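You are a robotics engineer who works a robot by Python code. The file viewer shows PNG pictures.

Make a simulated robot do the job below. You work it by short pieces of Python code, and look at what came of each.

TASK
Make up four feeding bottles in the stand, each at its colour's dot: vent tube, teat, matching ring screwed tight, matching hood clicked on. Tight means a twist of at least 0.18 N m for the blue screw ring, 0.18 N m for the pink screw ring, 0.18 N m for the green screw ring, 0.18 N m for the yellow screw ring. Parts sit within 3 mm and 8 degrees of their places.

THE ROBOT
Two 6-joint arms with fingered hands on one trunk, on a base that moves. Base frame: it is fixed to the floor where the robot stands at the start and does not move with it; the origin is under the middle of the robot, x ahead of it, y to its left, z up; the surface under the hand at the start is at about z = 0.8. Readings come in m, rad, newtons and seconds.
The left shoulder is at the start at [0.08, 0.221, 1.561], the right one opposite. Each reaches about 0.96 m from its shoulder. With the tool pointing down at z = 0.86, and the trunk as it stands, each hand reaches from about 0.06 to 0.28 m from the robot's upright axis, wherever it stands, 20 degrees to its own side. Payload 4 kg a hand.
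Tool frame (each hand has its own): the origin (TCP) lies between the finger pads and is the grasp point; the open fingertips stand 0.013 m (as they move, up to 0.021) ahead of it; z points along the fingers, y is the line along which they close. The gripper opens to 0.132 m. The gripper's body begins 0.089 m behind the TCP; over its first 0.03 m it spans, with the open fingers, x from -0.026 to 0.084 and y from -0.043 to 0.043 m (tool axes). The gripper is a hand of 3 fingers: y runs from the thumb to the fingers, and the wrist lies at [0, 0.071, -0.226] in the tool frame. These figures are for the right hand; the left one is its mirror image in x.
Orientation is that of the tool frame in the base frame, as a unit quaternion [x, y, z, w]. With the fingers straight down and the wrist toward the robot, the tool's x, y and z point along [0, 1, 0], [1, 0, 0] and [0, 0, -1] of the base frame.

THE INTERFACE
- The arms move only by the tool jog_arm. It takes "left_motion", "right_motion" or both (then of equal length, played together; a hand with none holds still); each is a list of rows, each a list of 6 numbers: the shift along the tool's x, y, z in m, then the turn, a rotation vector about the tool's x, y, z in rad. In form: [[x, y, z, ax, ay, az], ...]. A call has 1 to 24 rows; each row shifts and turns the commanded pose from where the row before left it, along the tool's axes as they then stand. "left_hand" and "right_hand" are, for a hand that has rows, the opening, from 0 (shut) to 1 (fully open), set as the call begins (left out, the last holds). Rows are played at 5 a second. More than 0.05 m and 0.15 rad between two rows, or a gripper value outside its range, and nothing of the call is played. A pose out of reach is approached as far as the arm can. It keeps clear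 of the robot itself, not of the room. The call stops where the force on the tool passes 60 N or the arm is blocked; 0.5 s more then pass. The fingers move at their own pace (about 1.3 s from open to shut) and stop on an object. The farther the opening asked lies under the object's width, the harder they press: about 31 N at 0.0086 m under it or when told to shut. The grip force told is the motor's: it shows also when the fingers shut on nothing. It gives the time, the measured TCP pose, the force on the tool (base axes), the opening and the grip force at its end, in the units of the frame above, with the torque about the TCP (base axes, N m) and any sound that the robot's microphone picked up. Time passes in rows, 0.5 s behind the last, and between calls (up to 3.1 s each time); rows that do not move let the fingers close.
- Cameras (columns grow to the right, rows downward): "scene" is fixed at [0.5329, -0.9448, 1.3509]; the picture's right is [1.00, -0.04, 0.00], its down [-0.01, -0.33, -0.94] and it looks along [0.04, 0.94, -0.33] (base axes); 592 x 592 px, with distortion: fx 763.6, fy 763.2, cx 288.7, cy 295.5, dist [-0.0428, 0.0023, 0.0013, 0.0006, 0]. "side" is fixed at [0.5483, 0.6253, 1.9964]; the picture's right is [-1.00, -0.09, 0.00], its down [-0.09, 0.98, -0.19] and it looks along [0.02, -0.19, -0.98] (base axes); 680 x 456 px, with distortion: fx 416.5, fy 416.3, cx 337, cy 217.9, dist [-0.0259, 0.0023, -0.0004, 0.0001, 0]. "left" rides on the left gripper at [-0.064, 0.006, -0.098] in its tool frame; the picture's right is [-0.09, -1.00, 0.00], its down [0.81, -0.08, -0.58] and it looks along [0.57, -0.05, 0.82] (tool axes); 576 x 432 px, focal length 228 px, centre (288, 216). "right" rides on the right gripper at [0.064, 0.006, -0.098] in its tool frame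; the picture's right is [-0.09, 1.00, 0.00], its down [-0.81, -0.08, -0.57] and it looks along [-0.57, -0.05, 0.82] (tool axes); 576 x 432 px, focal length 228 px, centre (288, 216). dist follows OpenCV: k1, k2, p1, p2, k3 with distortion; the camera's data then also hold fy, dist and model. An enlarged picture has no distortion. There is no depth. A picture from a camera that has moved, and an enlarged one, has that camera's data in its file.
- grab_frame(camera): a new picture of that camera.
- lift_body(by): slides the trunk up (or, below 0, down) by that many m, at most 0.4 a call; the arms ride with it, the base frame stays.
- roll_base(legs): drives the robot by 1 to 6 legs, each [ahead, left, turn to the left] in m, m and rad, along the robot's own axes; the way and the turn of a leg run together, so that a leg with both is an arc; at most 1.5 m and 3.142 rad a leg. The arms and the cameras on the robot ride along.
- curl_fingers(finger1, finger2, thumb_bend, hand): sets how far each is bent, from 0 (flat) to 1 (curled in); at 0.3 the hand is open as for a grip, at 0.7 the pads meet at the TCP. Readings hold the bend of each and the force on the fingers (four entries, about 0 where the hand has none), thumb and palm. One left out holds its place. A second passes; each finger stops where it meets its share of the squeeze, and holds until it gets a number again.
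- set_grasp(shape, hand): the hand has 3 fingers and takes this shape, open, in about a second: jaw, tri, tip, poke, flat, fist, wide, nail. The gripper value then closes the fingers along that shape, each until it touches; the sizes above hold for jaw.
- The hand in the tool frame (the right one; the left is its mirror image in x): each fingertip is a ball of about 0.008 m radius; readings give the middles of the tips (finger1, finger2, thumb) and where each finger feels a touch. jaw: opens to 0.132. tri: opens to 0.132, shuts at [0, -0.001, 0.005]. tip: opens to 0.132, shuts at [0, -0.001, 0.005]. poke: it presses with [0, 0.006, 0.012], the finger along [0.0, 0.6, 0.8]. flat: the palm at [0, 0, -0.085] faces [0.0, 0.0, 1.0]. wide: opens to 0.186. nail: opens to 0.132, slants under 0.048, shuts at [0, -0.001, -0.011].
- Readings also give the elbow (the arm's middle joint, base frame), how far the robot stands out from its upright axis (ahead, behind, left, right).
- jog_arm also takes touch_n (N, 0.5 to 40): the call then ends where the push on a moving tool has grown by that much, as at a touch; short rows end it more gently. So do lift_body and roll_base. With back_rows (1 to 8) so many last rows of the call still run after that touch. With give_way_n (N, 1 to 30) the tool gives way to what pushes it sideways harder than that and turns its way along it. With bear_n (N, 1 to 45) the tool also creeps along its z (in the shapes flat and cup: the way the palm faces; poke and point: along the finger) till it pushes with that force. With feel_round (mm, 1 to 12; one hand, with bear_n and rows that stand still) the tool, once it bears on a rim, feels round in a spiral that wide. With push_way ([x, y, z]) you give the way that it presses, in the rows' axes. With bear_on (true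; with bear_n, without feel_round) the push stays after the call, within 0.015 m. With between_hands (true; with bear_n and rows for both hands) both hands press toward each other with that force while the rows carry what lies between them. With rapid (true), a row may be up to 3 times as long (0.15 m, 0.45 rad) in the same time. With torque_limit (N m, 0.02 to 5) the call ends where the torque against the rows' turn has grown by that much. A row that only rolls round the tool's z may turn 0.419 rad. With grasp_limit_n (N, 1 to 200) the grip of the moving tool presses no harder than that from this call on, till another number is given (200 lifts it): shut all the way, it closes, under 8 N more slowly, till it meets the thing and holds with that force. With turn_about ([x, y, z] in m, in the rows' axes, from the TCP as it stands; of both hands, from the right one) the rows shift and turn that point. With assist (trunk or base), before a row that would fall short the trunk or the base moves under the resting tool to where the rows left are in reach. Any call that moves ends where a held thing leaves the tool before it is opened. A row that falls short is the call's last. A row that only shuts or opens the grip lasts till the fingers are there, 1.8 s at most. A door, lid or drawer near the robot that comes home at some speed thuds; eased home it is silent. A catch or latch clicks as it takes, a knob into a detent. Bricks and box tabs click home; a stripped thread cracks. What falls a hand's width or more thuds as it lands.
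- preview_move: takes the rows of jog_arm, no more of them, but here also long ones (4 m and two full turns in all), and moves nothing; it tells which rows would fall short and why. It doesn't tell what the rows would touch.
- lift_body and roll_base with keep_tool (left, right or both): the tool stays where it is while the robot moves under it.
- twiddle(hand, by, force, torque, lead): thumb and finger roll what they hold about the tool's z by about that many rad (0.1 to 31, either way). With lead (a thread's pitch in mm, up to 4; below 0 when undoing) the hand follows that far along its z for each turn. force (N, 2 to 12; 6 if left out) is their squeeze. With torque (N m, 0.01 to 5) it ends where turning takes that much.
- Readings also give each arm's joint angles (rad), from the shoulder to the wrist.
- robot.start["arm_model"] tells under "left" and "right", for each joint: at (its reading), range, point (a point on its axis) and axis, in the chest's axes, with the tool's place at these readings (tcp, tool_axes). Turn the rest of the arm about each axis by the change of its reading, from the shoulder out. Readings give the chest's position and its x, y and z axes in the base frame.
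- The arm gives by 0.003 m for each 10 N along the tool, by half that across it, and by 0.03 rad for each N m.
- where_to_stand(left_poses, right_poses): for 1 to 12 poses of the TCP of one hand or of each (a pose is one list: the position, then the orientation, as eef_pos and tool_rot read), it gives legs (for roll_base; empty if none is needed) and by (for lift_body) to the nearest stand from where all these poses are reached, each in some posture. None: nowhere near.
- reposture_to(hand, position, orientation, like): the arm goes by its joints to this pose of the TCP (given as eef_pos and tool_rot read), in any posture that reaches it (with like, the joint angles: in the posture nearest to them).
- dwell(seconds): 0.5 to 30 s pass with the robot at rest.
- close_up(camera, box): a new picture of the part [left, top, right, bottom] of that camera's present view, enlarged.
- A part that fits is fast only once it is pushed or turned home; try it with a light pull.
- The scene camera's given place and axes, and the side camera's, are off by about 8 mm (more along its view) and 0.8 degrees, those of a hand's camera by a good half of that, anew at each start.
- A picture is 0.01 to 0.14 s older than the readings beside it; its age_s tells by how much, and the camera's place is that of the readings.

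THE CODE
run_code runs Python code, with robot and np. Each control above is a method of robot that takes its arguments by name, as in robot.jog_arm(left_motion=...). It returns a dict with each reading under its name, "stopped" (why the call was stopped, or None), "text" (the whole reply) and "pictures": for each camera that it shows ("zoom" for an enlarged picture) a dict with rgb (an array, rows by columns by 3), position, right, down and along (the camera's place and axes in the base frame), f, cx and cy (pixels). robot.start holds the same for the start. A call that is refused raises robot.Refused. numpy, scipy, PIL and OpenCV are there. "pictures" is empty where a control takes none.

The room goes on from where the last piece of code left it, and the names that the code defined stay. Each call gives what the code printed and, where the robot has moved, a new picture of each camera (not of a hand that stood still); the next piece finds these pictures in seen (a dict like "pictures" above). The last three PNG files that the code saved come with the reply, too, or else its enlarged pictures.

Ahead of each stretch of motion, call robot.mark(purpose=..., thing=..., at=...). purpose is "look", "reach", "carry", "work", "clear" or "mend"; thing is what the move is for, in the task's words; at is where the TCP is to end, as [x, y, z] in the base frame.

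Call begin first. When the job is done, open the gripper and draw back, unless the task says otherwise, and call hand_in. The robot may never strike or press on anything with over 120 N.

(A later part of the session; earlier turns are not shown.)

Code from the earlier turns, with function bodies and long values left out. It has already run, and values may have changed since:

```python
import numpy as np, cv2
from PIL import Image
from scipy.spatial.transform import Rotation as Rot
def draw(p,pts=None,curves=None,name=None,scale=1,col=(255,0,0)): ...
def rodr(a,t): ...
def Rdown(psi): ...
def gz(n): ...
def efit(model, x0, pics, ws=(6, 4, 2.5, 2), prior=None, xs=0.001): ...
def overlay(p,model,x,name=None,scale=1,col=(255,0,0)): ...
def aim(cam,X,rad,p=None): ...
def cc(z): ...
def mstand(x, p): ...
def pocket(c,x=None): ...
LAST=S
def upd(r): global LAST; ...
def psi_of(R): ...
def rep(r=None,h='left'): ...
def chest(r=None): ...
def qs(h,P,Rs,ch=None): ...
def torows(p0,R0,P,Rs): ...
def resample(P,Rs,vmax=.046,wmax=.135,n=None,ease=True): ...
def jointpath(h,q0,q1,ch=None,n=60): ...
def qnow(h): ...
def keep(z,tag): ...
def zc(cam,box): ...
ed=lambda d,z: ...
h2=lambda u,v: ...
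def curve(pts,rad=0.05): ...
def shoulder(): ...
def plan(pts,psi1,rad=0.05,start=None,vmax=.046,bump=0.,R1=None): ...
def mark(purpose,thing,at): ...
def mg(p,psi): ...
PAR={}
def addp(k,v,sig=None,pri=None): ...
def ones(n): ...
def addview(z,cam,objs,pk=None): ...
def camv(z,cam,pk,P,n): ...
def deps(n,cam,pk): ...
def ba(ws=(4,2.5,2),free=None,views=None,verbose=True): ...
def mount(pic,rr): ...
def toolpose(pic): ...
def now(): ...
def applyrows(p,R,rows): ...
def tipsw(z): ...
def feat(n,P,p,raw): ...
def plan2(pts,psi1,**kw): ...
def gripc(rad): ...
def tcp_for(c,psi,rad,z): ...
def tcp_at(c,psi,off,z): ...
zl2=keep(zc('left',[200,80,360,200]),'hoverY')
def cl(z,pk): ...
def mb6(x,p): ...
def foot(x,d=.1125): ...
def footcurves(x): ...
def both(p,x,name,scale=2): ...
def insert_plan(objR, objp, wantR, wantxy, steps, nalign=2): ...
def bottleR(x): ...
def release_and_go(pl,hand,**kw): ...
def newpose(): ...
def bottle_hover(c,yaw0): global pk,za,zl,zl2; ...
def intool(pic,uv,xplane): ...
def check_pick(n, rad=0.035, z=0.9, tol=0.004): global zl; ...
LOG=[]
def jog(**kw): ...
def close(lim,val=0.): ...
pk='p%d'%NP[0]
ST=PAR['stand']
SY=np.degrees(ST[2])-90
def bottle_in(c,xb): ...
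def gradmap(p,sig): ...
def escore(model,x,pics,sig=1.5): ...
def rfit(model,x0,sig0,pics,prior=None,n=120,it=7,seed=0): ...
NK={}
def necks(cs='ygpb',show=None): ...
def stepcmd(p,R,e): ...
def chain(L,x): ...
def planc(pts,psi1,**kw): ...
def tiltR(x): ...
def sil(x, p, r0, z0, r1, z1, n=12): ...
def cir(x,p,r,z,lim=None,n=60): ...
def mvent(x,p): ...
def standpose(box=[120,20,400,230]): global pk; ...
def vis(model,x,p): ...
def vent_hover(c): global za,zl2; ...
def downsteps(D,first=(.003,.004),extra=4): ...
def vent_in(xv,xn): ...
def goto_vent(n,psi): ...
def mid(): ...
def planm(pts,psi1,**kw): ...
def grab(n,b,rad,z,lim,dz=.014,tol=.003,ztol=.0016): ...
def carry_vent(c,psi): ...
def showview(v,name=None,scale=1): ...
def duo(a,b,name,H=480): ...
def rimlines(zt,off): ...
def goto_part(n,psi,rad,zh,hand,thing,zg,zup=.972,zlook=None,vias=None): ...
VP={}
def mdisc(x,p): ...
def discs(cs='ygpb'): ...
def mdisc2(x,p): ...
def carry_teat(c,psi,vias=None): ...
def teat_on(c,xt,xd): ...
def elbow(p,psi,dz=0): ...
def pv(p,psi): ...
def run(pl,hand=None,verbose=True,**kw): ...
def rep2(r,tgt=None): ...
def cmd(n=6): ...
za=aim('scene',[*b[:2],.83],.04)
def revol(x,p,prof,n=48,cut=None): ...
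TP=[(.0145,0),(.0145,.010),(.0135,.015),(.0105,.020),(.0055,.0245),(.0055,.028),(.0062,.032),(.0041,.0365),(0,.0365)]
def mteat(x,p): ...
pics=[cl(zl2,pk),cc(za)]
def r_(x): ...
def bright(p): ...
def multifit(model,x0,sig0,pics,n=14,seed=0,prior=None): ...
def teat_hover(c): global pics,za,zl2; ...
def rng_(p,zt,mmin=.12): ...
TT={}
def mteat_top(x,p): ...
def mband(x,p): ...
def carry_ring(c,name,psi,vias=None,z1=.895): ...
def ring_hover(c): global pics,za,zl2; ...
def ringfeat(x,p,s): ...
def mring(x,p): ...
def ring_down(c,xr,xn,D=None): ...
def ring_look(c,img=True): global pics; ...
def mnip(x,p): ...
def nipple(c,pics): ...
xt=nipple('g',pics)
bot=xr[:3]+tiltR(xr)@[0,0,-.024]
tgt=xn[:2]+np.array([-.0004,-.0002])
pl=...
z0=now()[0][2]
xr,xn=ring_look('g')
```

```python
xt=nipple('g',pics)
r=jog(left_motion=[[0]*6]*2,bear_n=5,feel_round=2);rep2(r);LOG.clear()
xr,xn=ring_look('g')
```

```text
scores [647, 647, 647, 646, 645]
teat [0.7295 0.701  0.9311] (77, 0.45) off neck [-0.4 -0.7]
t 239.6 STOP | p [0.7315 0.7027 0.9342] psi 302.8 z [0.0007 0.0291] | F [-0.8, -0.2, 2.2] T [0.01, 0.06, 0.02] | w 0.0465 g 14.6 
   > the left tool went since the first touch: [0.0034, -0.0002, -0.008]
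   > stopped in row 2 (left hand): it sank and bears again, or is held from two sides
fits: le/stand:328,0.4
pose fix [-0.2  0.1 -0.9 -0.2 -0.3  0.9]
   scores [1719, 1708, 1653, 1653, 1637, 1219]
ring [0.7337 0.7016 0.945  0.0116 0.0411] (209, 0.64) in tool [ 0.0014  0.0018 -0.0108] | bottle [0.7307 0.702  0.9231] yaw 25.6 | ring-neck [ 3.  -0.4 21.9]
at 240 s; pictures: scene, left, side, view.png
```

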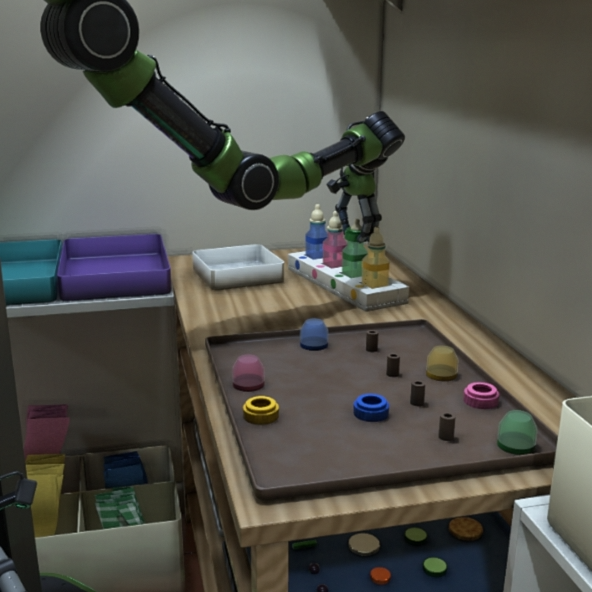

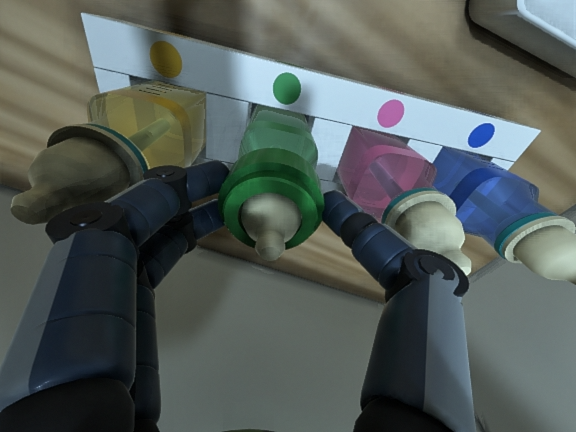

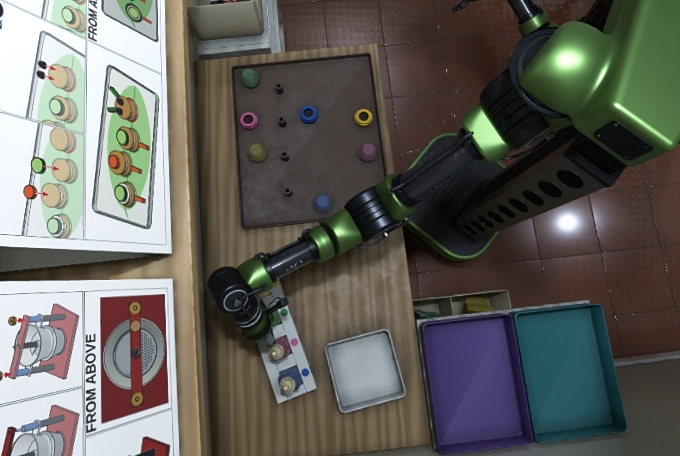

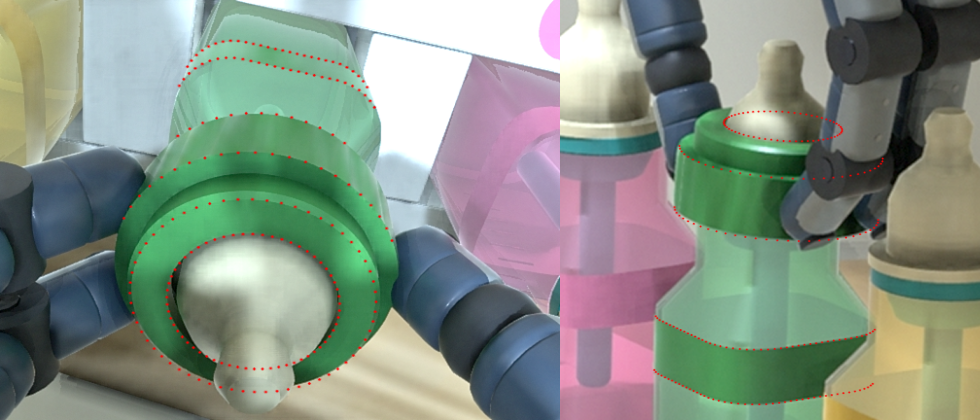

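```python
def seq_plan(objR,objp,steps):
    # steps: (dx,dy,dz,share of levelling), cumulative, about the point objp
    p0,R0=now();dR=Rot.from_matrix(objR.T).as_rotvec();P=[];Rs=[]
    for dx,dy,dz,a in steps:
        Q=Rot.from_rotvec(dR*a).as_matrix();P.append(objp+[dx,dy,dz]+Q@(p0-objp));Rs.append(Q@R0)
    q,m=qs('left',P,Rs)
    return dict(rows=torows(p0,R0,P,Rs),P=np.array(P),R=np.array(Rs),q=q,m=m.min(1),j=m.argmin(1))
bot=xr[:3]+tiltR(xr)@[0,0,-.024];d=np.array([.7300,.7019])-bot[:2];print(d)
st_=[(0,0,.0009,0),(d[0]*.5,d[1]*.5,.0009,0),(d[0]*1.1,d[1]*1.1,.0009,0),(d[0]*1.1,d[1]*1.1,.0002,.2),(d[0],d[1],-.0008,.5),(d[0],d[1],-.002,.8)]+[(d[0],d[1],-.002-.0012*i,1) for i in range(1,10)]
pl=seq_plan(tiltR(xr),bot,st_)
z0=now()[0][2];r=run(pl,touch_n=3.5);print('sunk',z0-now()[0][2])
xr,xn=ring_look('g')
```

```text
[-0.0027  0.    ]
t 242.2 STOP | p [0.7292 0.7019 0.9325] psi 302.8 z [0.0432 0.016 ] | F [-0.1, 0.8, 1.8] T [-0.06, -0.03, 0.02] | w 0.0465 g 14.9 | err [ 0.9 -1.  11.2]
   > stopped in row 11 (left hand): the force on the tool changed by as much as was asked
sunk 0.0017045079497430837
fits: le/stand:317,0.4
pose fix [ 0.3 -0.7  0.5  0.5  1.   1.1]
   scores [1554, 1552, 1548, 1544, 1542, 1541]
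ring [ 0.7307  0.7015  0.9413 -0.0015  0.0106] (191, 0.49) in tool [ 0.0014  0.0012 -0.0087] | bottle [0.7303 0.7019 0.9231] yaw 25.0 | ring-neck [ 0.4 -0.4 18.2]
at 242 s; pictures: scene, left, side, view.png
```

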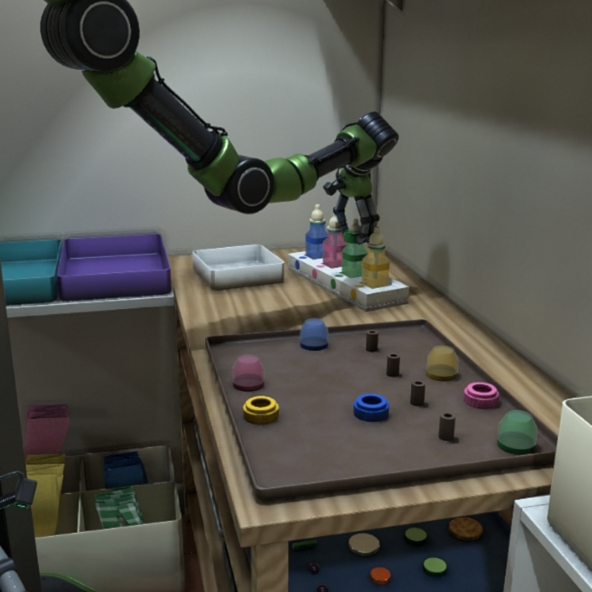

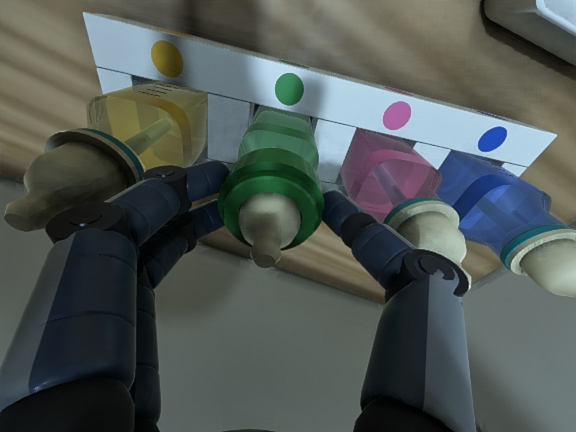

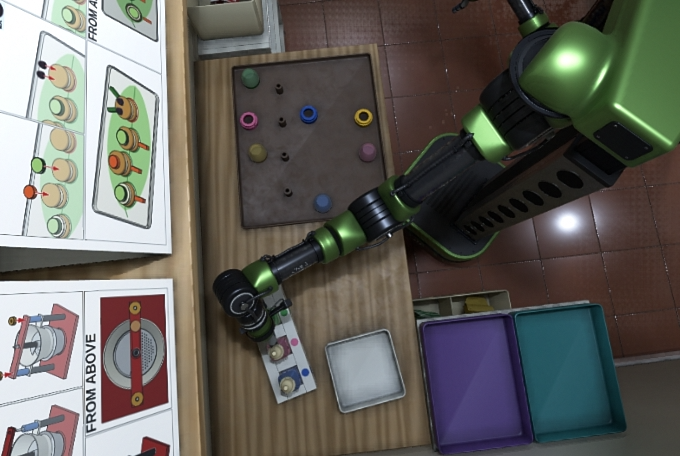

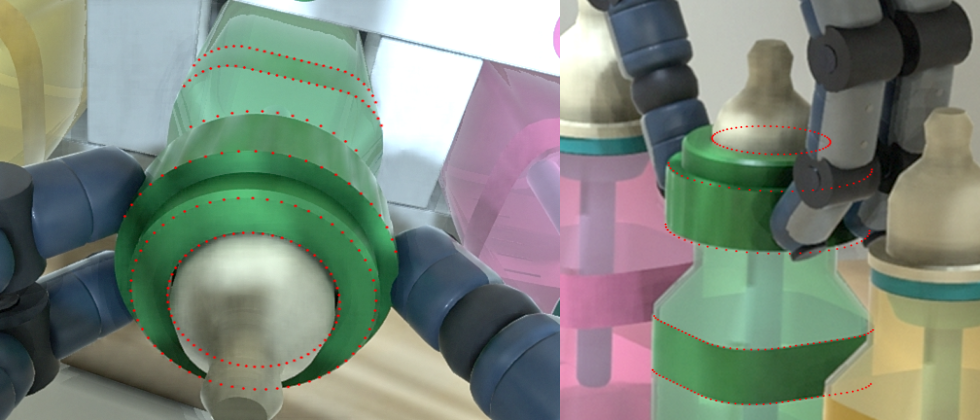

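```python
def turn_plan(c,deg,step=.14,start=None,dz=0.):
    p0,R0=start or now();c=np.r_[c[:2],p0[2]];n=int(np.ceil(abs(np.radians(deg))/step));P=[];Rs=[]
    for i in range(1,n+1):
        Q=rodr([0,0,1],np.radians(deg)*i/n);P.append(c+Q@(p0-c)+[0,0,dz*i/n]);Rs.append(Q@R0)
    q,m=qs('left',P,Rs)
    return dict(rows=torows(p0,R0,P,Rs),P=np.array(P),R=np.array(Rs),q=q,m=m.min(1),j=m.argmin(1))
p,R=now();cen=p+R@[.001,.0017,0]
pl=turn_plan(cen,237-psi_of(R));print(pl['m'])
mark('work','green screw ring',pl['P'][-1])
r=run(pl,bear_n=4,torque_limit=.15);LOG.clear();print(r['left_finger forces'])
xr,xn=ring_look('g')
```

```text
[0.3458 0.4083 0.4687 0.5258 0.5785 0.5488 0.4208 0.2891 0.154 ]
t 244.7 | p [0.7294 0.7029 0.9308] psi 237.2 z [ 0.0369 -0.0302] | F [-0.1, 0.6, 4.0] T [-0.01, 0.03, 0.04] | w 0.0464 g 15.1 | err [-1.7 -0.  -1.7]
[6.8, 8.7, 0.0, 0.0, 15.8, 0.0]
fits: le/stand:212,0.3
pose fix [-0.1  0.3  0.5 -0.9  0.2 -0.4]
   scores [1524, 1523, 1509, 1509, 1509, 1276]
ring [ 0.73    0.7007  0.9411 -0.015  -0.0121] (182, 0.51) in tool [ 0.0022  0.0016 -0.0102] | bottle [0.7294 0.7006 0.9234] yaw 25.1 | ring-neck [ 0.6  0.1 17.7]
at 245 s; pictures: scene, left, side, view.png
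```

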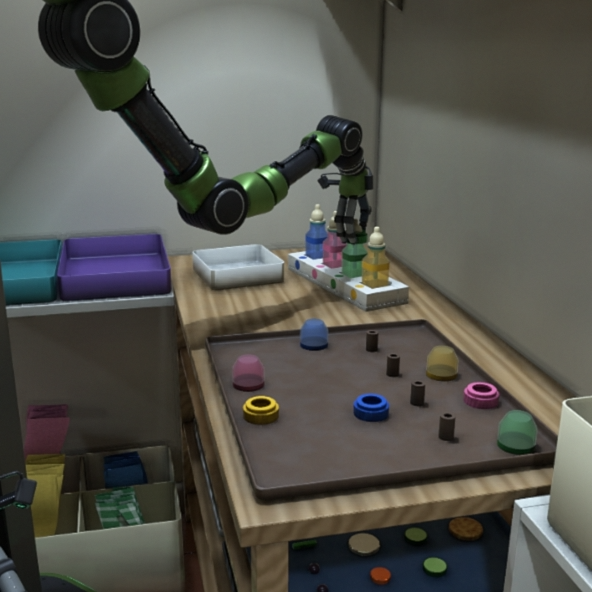

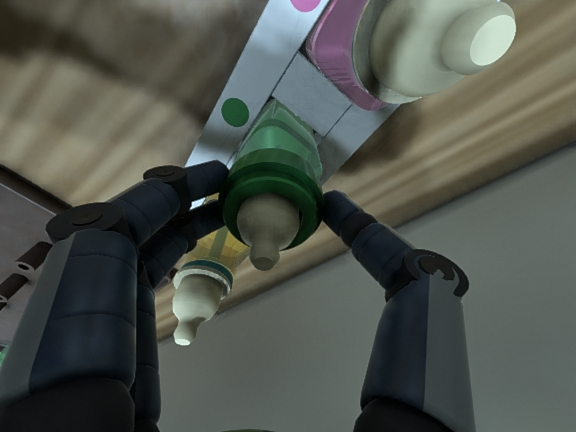

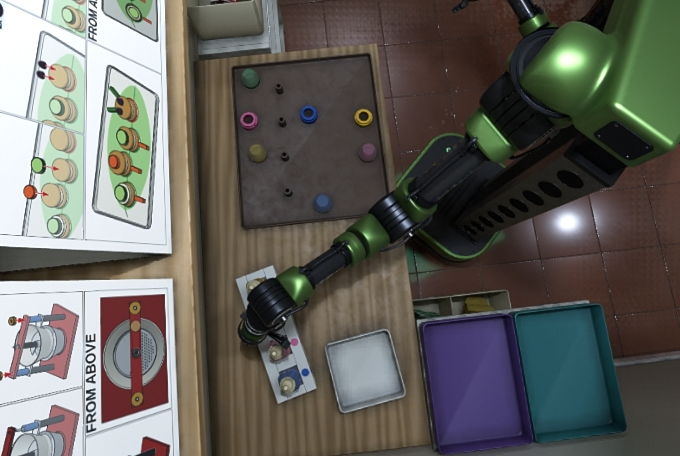

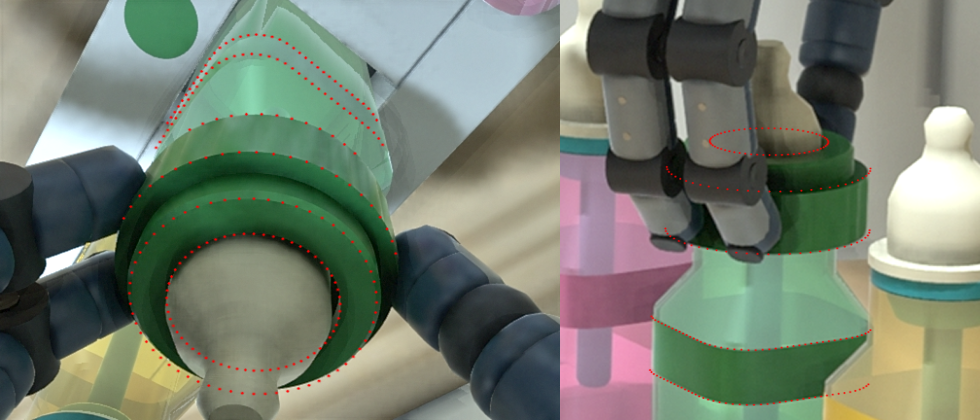

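```python
mark('work','green screw ring',[*xr[:2],.932])
r=upd(robot.set_grasp(shape='tip',hand='left'));rep2(r);print(r['left_fingertips'],r['left_shape'],r['left_bend'])
zl=zc('left',[60,60,516,402]);Image.fromarray(bright(zl)['rgb']).save('view.png')
```

```text
t 245.6 | p [0.7305 0.7024 0.9284] psi 237.0 z [ 0.0345 -0.0301] | F [-0.1, -0.3, -0.4] T [-0.02, 0.02, -0.01] | w 0.1299 g 0.1 
[[-0.0129, 0.0689, 0.0062], [0.0121, 0.0719, 0.006], [0.0002, -0.0744, 0.0047]] tip [0.33, 0.31, 0.3]
at 246 s; pictures: scene, left, side, view.png
```

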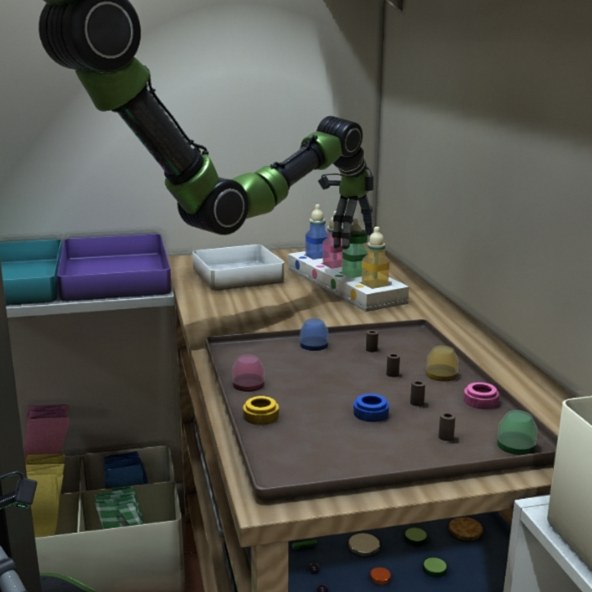

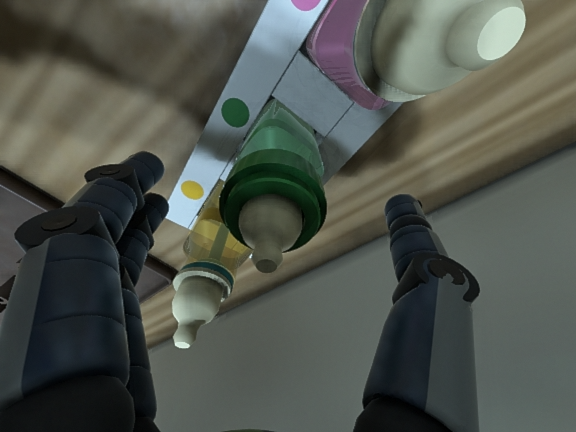

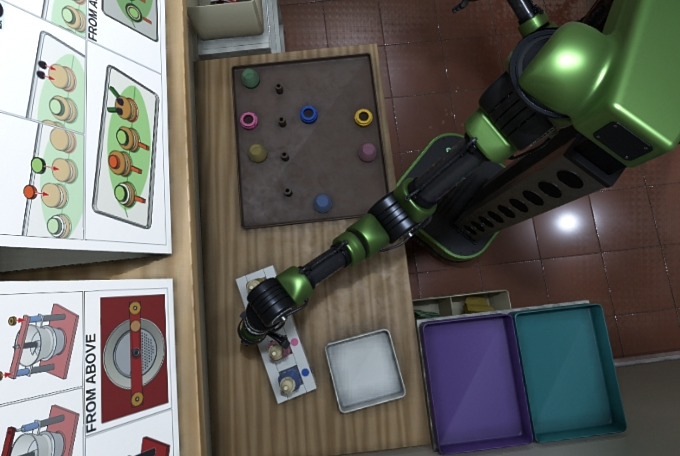

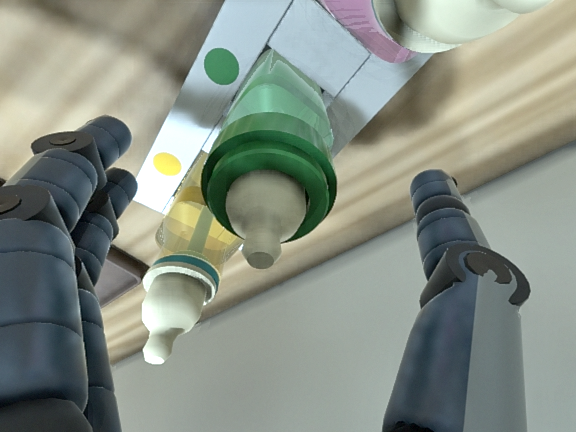

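```python
def back_plan(c,psi,z,step=.145):
    # turn the open hand back about the ring's axis, ending upright and centred
    p0,R0=mid();n=max(2,int(np.ceil(abs(np.radians(psi-psi_of(R0)))/step)));tg=tcp_at(c,psi,(0,.001),z)
    e0=Rot.from_matrix(R0@Rdown(np.radians(psi_of(R0))).T).as_rotvec();P=[];Rs=[]
    for i in range(1,n+1):
        t=i/n;P.append(p0+(tg-p0)*min(1,1.5*t));Rs.append(Rot.from_rotvec(e0*(1-t)).as_matrix()@Rdown(np.radians(psi_of(R0)+(psi-psi_of(R0))*t)))
    q,m=qs('left',P,Rs)
    return dict(rows=torows(p0,R0,P,Rs),P=np.array(P),R=np.array(Rs),q=q,m=m.min(1),j=m.argmin(1))
pl=back_plan([.7298,.7011],275,.9315)
r=run(pl,hand=.5);print(r['left_fingertips'])
r=upd(robot.twiddle(hand='left',by=6.0,force=8,torque=.12,lead=3));rep2(r);LOG.clear();print(r['left_fingertips'])
xr,xn=ring_look('g')
```

```text
t 247.2 | p [0.7289 0.7037 0.9313] psi 275.0 z [-0.0014 -0.0007] | F [0.2, 0.3, -0.5] T [0.01, 0.03, -0.02] | w 0.0624 g 0.1 | err [-0.8  1.6 -0.2]
[[-0.0123, 0.0398, 0.0047], [0.0119, 0.04, 0.0053], [0.0001, -0.0389, 0.004]]
t 299.2 | p [0.7284 0.7055 0.9284] psi 271.5 z [-0.0109 -0.0023] | F [0.0, 0.7, -0.4] T [0.02, 0.02, 0.02] | w 0.06 g 0.0 
   > fingers rolled: 6.004
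   > strokes: 6
[[-0.0112, 0.0385, 0.006], [0.0119, 0.0376, 0.0047], [0.0001, -0.0389, 0.004]]
fits: le/stand:273,0.3
pose fix [-0.6  0.1 -0.4 -0.2 -1.  -1.8]
   scores [1321, 1284, 1260, 1189, 1177, 1063]
ring [ 0.731   0.7013  0.9373 -0.0072 -0.0187] (147, 0.47) in tool [ 0.0024  0.0042 -0.0089] | bottle [0.7308 0.7016 0.923 ] yaw 24.1 | ring-neck [ 0.2 -0.3 14.3]
at 299 s; pictures: scene, left, side, view.png
```

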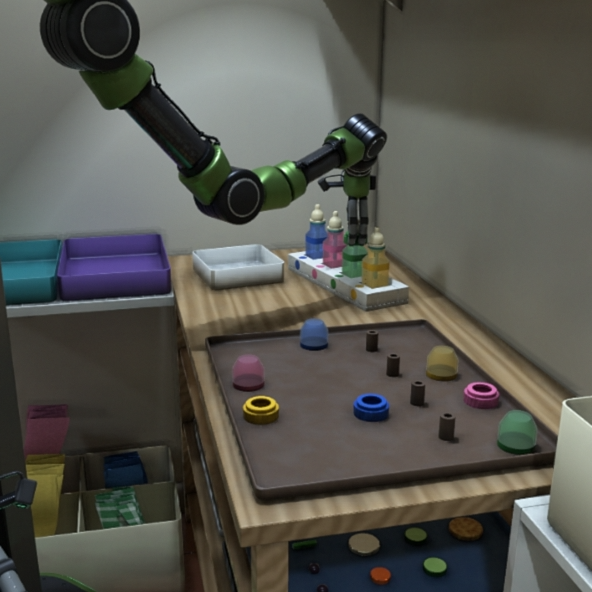

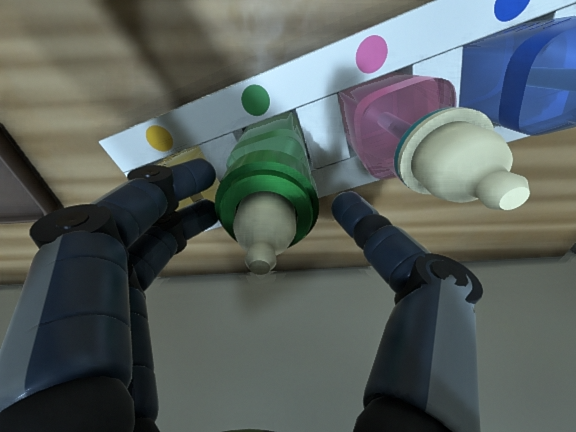

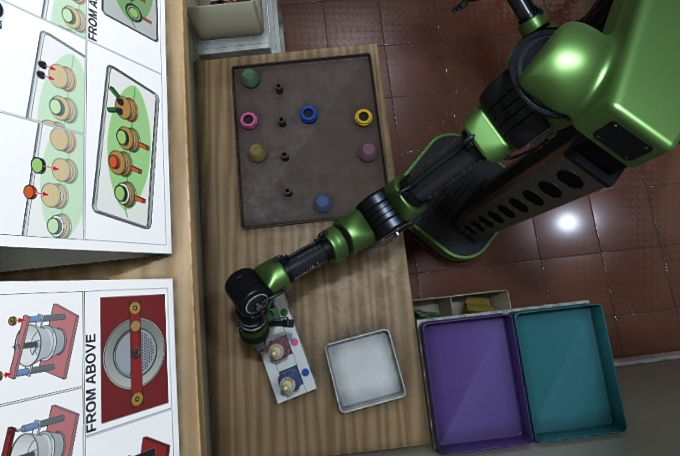

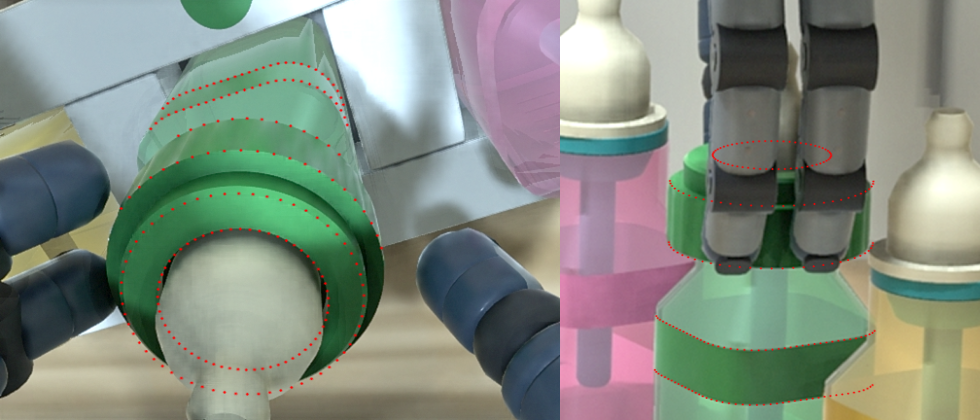

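```python
PITCH=.0035
RNG={'y':(306,230),'g':(320,238),'p':(330,244),'b':(309,250)}
def stroke(c,lim=9,tq=.12,step=.148,to=None,closing=True,**kw):
    p,R=mid();cen=p+R@[0,.0017,0];deg=(RNG[c][1] if to is None else to)-psi_of(R)
    pl=turn_plan(cen,deg,step,start=(p,R),dz=PITCH*deg/360)
    if closing: pl['rows']=[[0.]*6]+pl['rows']
    a=psi_of(now()[1]);r=run(pl,hand=0 if closing else None,grasp_limit_n=lim,torque_limit=tq,**kw)
    if r['stopped']: LOG.clear()
    print('   turned %.0f'%(a-psi_of(now()[1])),r['left_finger forces']);return r
def back(c,cen,z,psi=None,op=.52):
    pl=back_plan(cen,psi or RNG[c][0],z);pl['rows']=[[0.]*6]+pl['rows'] if LAST['left_grip_force']>1 else pl['rows']
    return run(pl,hand=op)
def ring_fit(c):
    p,R=now();z_l=zc('left',[175,105,385,263])
    x,st,sc=multifit(lambda x,p_:mring(np.r_[x[:3],0,0],p_)[1:],[*(p+R@[0,.002,-.0095])],[.0015,.0015,.0015],[cc(z_l)],n=4);return x
r=back('g',[.7305,.7014],.9275)
r=stroke('g')
xr,xn=ring_look('g',img=False)
if not r['stopped']:
    r=back('g',xn[:2],xr[2]-.0095)
    r=stroke('g')
xr,xn=ring_look('g')
```

```text
t 301.0 | p [0.7284 0.6995 0.9282] psi 320.2 z [-0.0034 -0.0004] | F [-0.6, 0.3, -0.3] T [-0.02, 0.01, 0.02] | w 0.0678 g 0.1 | err [-1.4 -2.5  0.7]
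t 305.0 | p [0.7308 0.7017 0.9289] psi 238.1 z [-0.0026  0.0036] | F [-1.2, 0.3, 0.5] T [-0.07, 0.02, 0.02] | w 0.0467 g 9.3 | err [0.2 1.8 1.6]
   turned 82 [4.1, 4.8, 0.0, 0.0, 8.5, 0.0]
fits: le/stand:221,0.3
pose fix [-0.1 -0.6  1.1  0.9  1.  -1.7]
   scores [1509, 1493, 1489, 1487, 1371, 1236]
ring [ 0.732   0.7002  0.9368 -0.0071  0.001 ] (185, 0.43) in tool [ 0.0018  0.0007 -0.0078] | bottle [0.7291 0.7026 0.9227] yaw 23.9 | ring-neck [ 2.9 -2.4 14.1]
t 308.7 | p [0.7288 0.7032 0.926 ] psi 319.9 z [0.0046 0.0037] | F [-0.3, 0.2, 0.2] T [0.04, -0.01, 0.0] | w 0.0682 g 0.1 | err [ 0.4  0.  -1.3]
t 312.5 STOP | p [0.7317 0.7038 0.9242] psi 245.8 z [-0.001  -0.0074] | F [-0.2, 0.0, -0.3] T [-0.01, -0.05, -0.01] | w 0.0468 g 8.8 | err [ 0.9  0.4 -1.3]
   > stopped in row 11 (left hand): the torque grew by the amount asked
   turned 74 [4.9, 4.6, 0.0, 0.0, 8.9, 0.0]
fits: le/stand:210,0.7
pose fix [ 0.4 -0.2 -0.5  0.5 -2.3  5.2]
   scores [1546, 1546, 1344, 1343, 1333, 1131]
ring [ 0.7289  0.7037  0.9355 -0.022  -0.0317] (191, 0.44) in tool [-0.0025  0.0014 -0.0113] | bottle [0.7283 0.7026 0.9241] yaw 27.4 | ring-neck [ 0.5  1.1 11.4]
at 313 s; pictures: scene, left, side, view.png
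```

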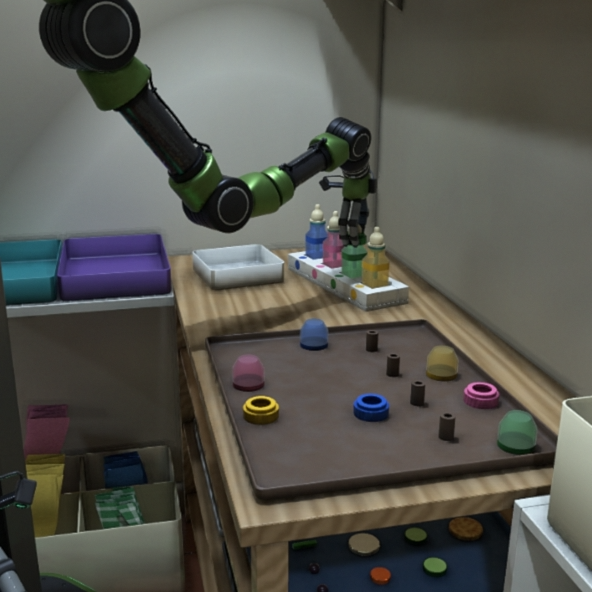

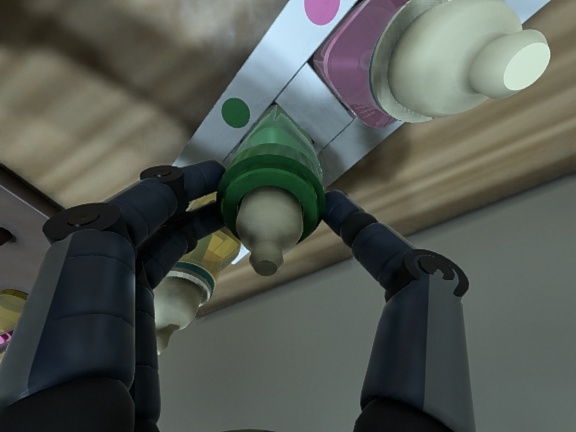

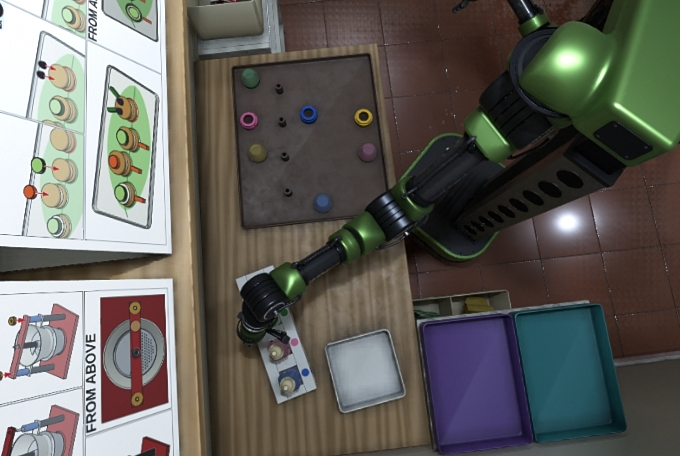

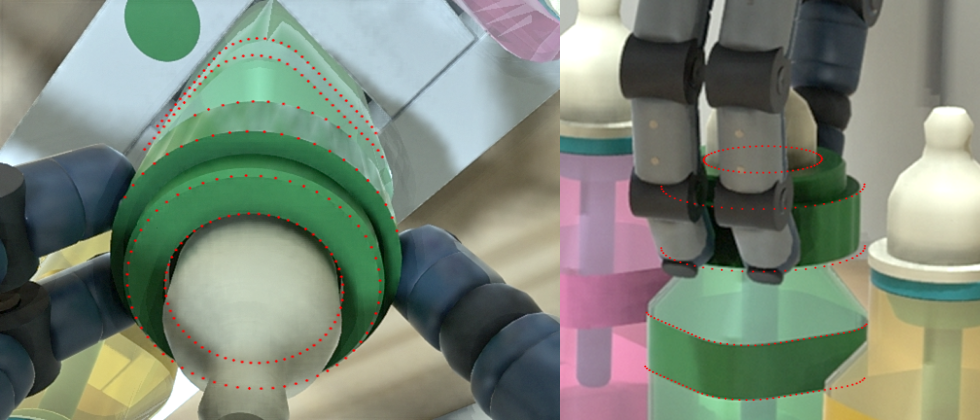

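```python
def standcheck(apply=False,img=None):
    global ST,SY
    zs=[cc(zc('side',[235,332,348,408])),cc(zc('side',[215,258,328,334])),cc(zc('scene',[283,225,423,325]))]
    S0=PAR['stand'].copy()
    def m(x,p):
        F=mstand(np.r_[x,S0[3:]],p);return [F[i] for i in (4,9,14,19,20,21,22,23)]
    x,st,sc=multifit(m,S0[:3],[.001,.001,.006],zs,n=4)
    print('stand moved mm',((x[:2]-S0[:2])*1000).round(1),'deg %.2f'%np.degrees(x[2]-S0[2]),st)
    if img: duo(overlay(zs[0],m,x),overlay(zs[2],m,x),'a.png',H=400)
    if apply:
        Q=rodr([0,0,1],x[2]-S0[2])[:2,:2]
        for c in NK: NK[c][:2]=x[:2]+Q@(NK[c][:2]-S0[:2]);TT[c][:2]=x[:2]+Q@(TT[c][:2]-S0[:2]);VP[c][:2]=x[:2]+Q@(VP[c][:2]-S0[:2])
        PAR['stand'][:3]=x;ST=PAR['stand'];SY=np.degrees(ST[2])-90
    return x
x=standcheck(img=True)
print(robot.dwell.__doc__ if hasattr(robot.dwell,'__doc__') else '')
print(LAST['left_fingertips'],LAST['left_touch'])
```

```text
scores [3691, 3691, 3691, 3691]
stand moved mm [-0.   0.1] deg -0.02 (453, 0.31)
None
[[-0.012, 0.0321, 0.0043], [0.012, 0.0308, 0.0049], [-0.0002, -0.0314, 0.0038]] [[-0.0101, 0.0266, 0.005], [0.0104, 0.0257, 0.0053], [-0.0013, -0.0248, 0.0042]]
at 313 s; pictures: view.png
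```

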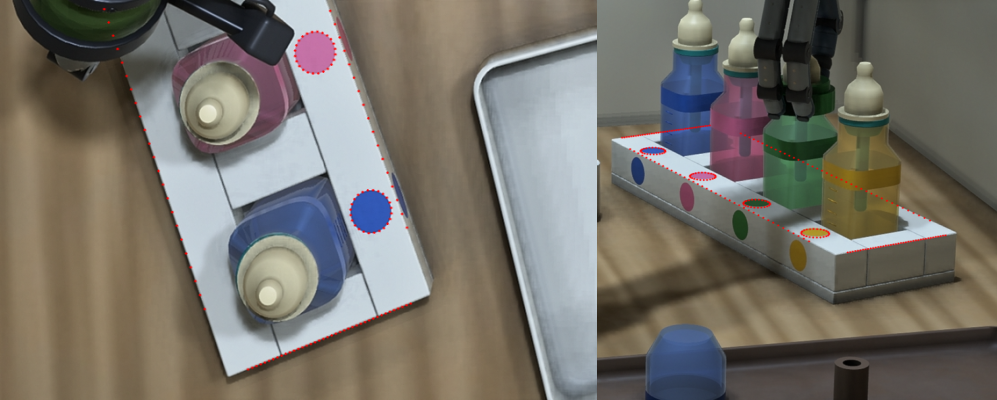

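```python
r=back('g',[.7298,.7016],.9255,psi=290)
p,R=mid();cen=p+R@[0,.0017,0]
pl=turn_plan(cen,-50,.045,start=(p,R));pl['rows']=[[0.]*6]+pl['rows']
a=psi_of(now()[1])
r=run(pl,hand=0,grasp_limit_n=17,torque_limit=.25,bear_n=4);LOG.clear();print('turned',a-psi_of(now()[1]),r['left_finger forces']);print(r['text'].split('\n')[-1])
xr,xn=ring_look('g');x=standcheck()
```

```text
t 315.3 | p [0.7275 0.7039 0.9267] psi 290.1 z [0.002  0.0054] | F [-0.1, 0.5, -0.1] T [0.02, 0.02, -0.04] | w 0.0673 g 0.0 | err [-1.9  1.4  1.2]
t 318.4 STOP | p [0.7286 0.7035 0.9253] psi 283.2 z [-0.0011  0.0033] | F [0.3, -0.4, 2.1] T [-0.03, 0.0, 0.05] | w 0.0458 g 17.5 | err [-0.4 -0.3 -1.4]
   > stopped in row 6 (left hand): the torque grew by the amount asked
turned 6.9250148335706285 [8.5, 9.9, 0.0, 0.0, 17.1, 0.0]
stopped in row 6 (left hand): the torque grew by the amount asked; the commanded pose is now the measured one
fits: le/stand:264,0.3
pose fix [-0.5 -0.1  0.3 -0.3 -2.8  1.5]
   scores [1500, 1458, 1455, 1451, 1421, 1105]
ring [ 0.7307  0.7017  0.9349 -0.0103 -0.0172] (186, 0.46) in tool [ 0.0017  0.0022 -0.0096] | bottle [0.7303 0.7016 0.9232] yaw 22.8 | ring-neck [ 0.4  0.1 11.7]
   scores [3318, 3317, 3317, 3316]
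stand moved mm [-0. -0.] deg -0.04 (414, 0.28)
at 318 s; pictures: scene, left, side, view.png
```

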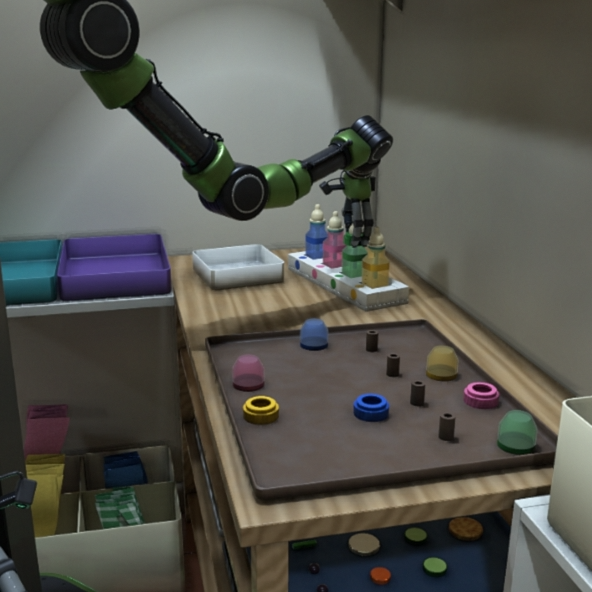

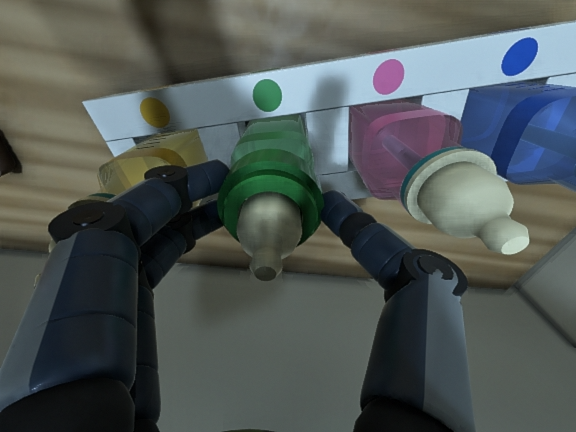

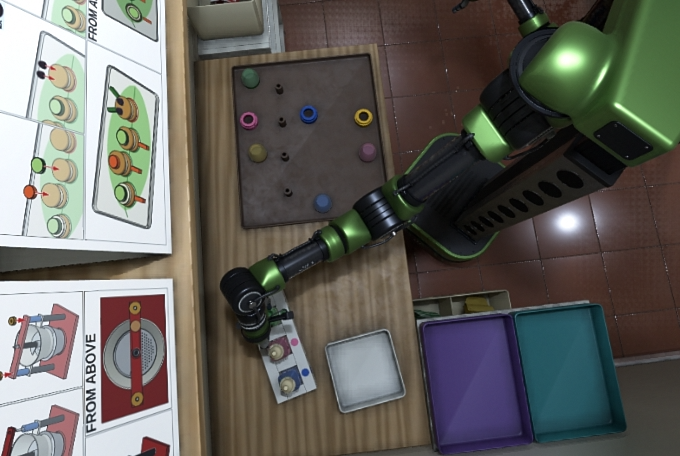

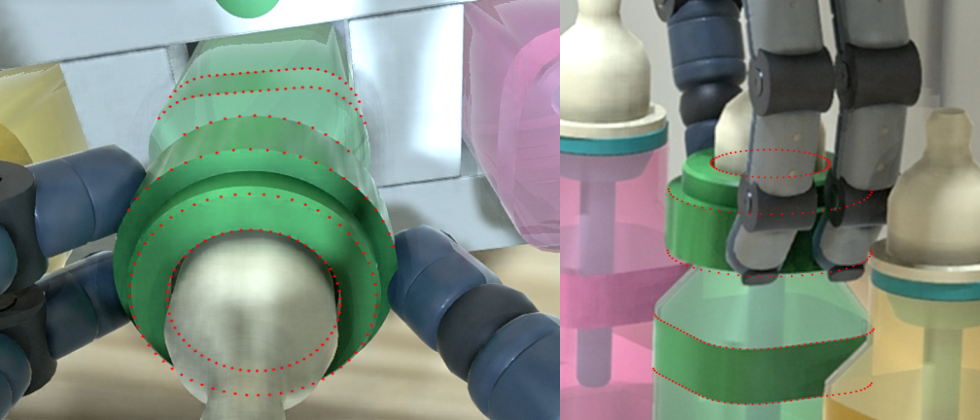

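```python
def twist(a,guard=.36):
    n=max(1,int(round(a/.012)))
    r=jog(left_motion=[[0,0,0,0,0,a/n]]*n+[[0]*6]*2,torque_limit=guard);rep2(r);return r
r=twist(.036)
print([l for l in r['text'].split('\n') if l.startswith('left_mean')])
xr,xn=ring_look('g',img=False)
Image.fromarray(bright(pics[0])['rgb']).resize((384,288)).save('view.png')
```

```text
t 319.8 | p [0.7287 0.7036 0.9253] psi 281.4 z [-0.0032  0.0001] | F [-0.7, -1.1, 3.1] T [-0.02, -0.03, 0.33] | w 0.0458 g 17.1 
['left_mean force: [-0.81, -1.37, 2.24]']
fits: le/stand:269,0.3
pose fix [-0.4 -0.2  0.4 -0.1 -1.1 -0.6]
   scores [1538, 1538, 1529, 1483, 1482, 1281]
ring [ 0.7307  0.7019  0.935  -0.007  -0.0158] (195, 0.46) in tool [ 0.0016  0.002  -0.0097] | bottle [0.7304 0.7015 0.9232] yaw 22.8 | ring-neck [ 0.3  0.4 11.9]
at 320 s; pictures: scene, side, view.png
```

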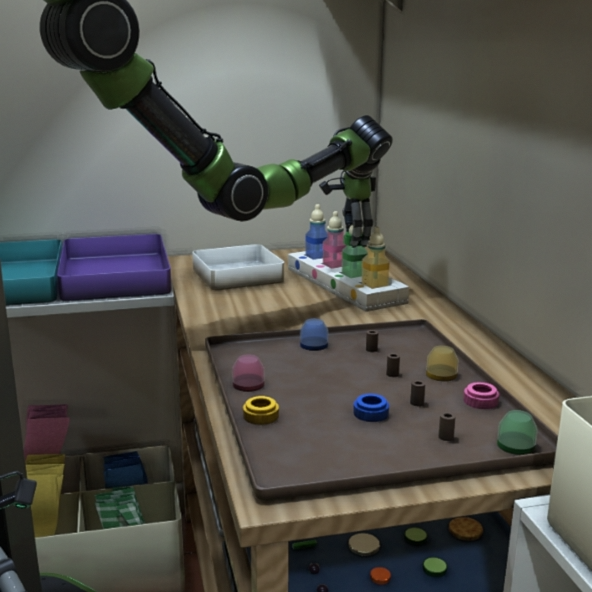

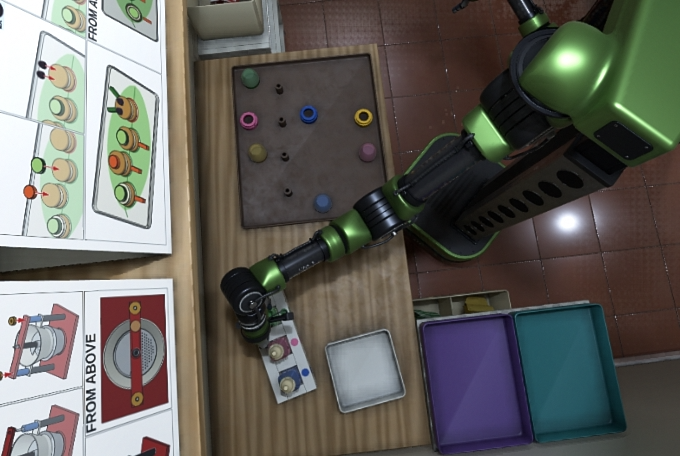

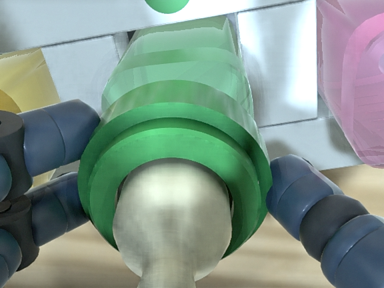

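```python
PITCH=.004
_multifit=multifit
def multifit(*a,**k):
    import io,contextlib
    with contextlib.redirect_stdout(io.StringIO()): return _multifit(*a,**k)
def standpose(box=[120,20,400,230]):
    global pk
    pk=newpose();z=zc('left',box);v=[(z,'left',['stand'],pk)]
    ba(ws=(7,4,2),free=[pk],views=v,verbose=0);return z
def ring_hover(c):
    global zl2,za,pics,xn
    standpose([60,0,480,240]);p,R=now()
    zl2=zc('left',[175,105,385,263]);za=aim('scene',NK[c]+[0,0,.01],.03)
    pics=[cl(zl2,pk),cc(za)]
    xr,st,sc=multifit(mring,[*(p+R@[0,.0015,-.009]),0,0],[.0012,.0012,.001,.02,.02],pics,n=10)
    print('ring',xr,st,'in tool',R.T@(xr[:3]-p))
    xn,st=efit(mband,[*NK[c],np.radians(SY)],pics,prior=lambda y:(y[:3]-NK[c])/.0003,ws=(5,3,2))
    print('neck',xn,st,'vs before',((xn[:3]-NK[c])*1000).round(1),'ring-neck',((xr[:3]-xn[:3])*1000).round(1))
    xt=nipple(c,pics);print('vent off neck',((VP[c][:2]+.0003-xn[:2])*1000).round(1))
    duo(draw(bright(pics[0]),curves=vis(mring,xr,pics[0])+vis(mband,xn,pics[0])+vis(mnip,xt,pics[0]),scale=1),draw(bright(pics[1]),curves=vis(mring,xr,pics[1])+vis(mband,xn,pics[1]),scale=2)[350:950,300:900],'a.png',H=420)
    return xr,xn,xt
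LOG.clear()
b=goto_part('Rb',200,.027,.858,.52,'blue screw ring',.8218,zup=1.0,vias=[[.69,.52,.99]])
r=grab('Rb',b,.027,.8225,11,dz=.022,ztol=.002,tol=.0035)
assert .044<r['left_grip_width']<.053
r=carry_ring('b','blue',306)
xr,xn,xt=ring_hover('b')
```

```text
18 0.17936946170924228
t 325.8 | p [0.6825 0.0931 0.8563] psi 199.2 z [0.0032 0.0024] | F [0.8, -0.3, -0.8] T [-0.01, 0.0, -0.05] | w 0.0679 g 0.1 | err [-6.8 -0.5 -1.7]
fits: le/Rb:95,0.6
Rb seen off by [ 0.5 -0.7]
t 327.0 | p [0.6889 0.0937 0.8205] psi 199.2 z [0.0016 0.0021] | F [0.5, -0.2, -0.3] T [-0.01, 0.03, -0.01] | w 0.0679 g 0.1 | err [-0.7  0.6 -2. ]
t 328.7 | p [0.6917 0.0938 0.8203] psi 199.3 z [0.0045 0.0018] | F [0.8, 0.2, 0.4] T [-0.01, 0.03, 0.0] | w 0.0471 g 11.2 
   tips [[-0.0124, 0.0313, 0.0053], [0.0121, 0.0323, 0.0043], [0.0001, -0.0319, 0.0028]] [5.0, 5.5, 0.0, 0.0, 10.0, 0.0]
22 0.1157040275243768
t 334.5 | p [0.6549 0.855  0.9513] psi 305.9 z [-0.0003  0.0022] | F [0.0, 0.4, 0.0] T [-0.04, -0.02, 0.0] | w 0.0463 g 11.5 | err [ 0.1  1.6 -1.7]
ring [ 0.6574  0.8543  0.9604 -0.0133  0.0103] (218, 0.26) in tool [ 0.0017  0.002  -0.0091]
neck [0.656  0.8523 0.923  0.4552] (130, 0.23) vs before [0.3 0.1 0.1] ring-neck [ 1.5  2.  37.4]
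teat [0.6554 0.8522 0.9309] (83, 0.26) off neck [-0.6 -0.2]
vent off neck [ 1.2 -0.1]
at 335 s; pictures: scene, left, side, view.png
```

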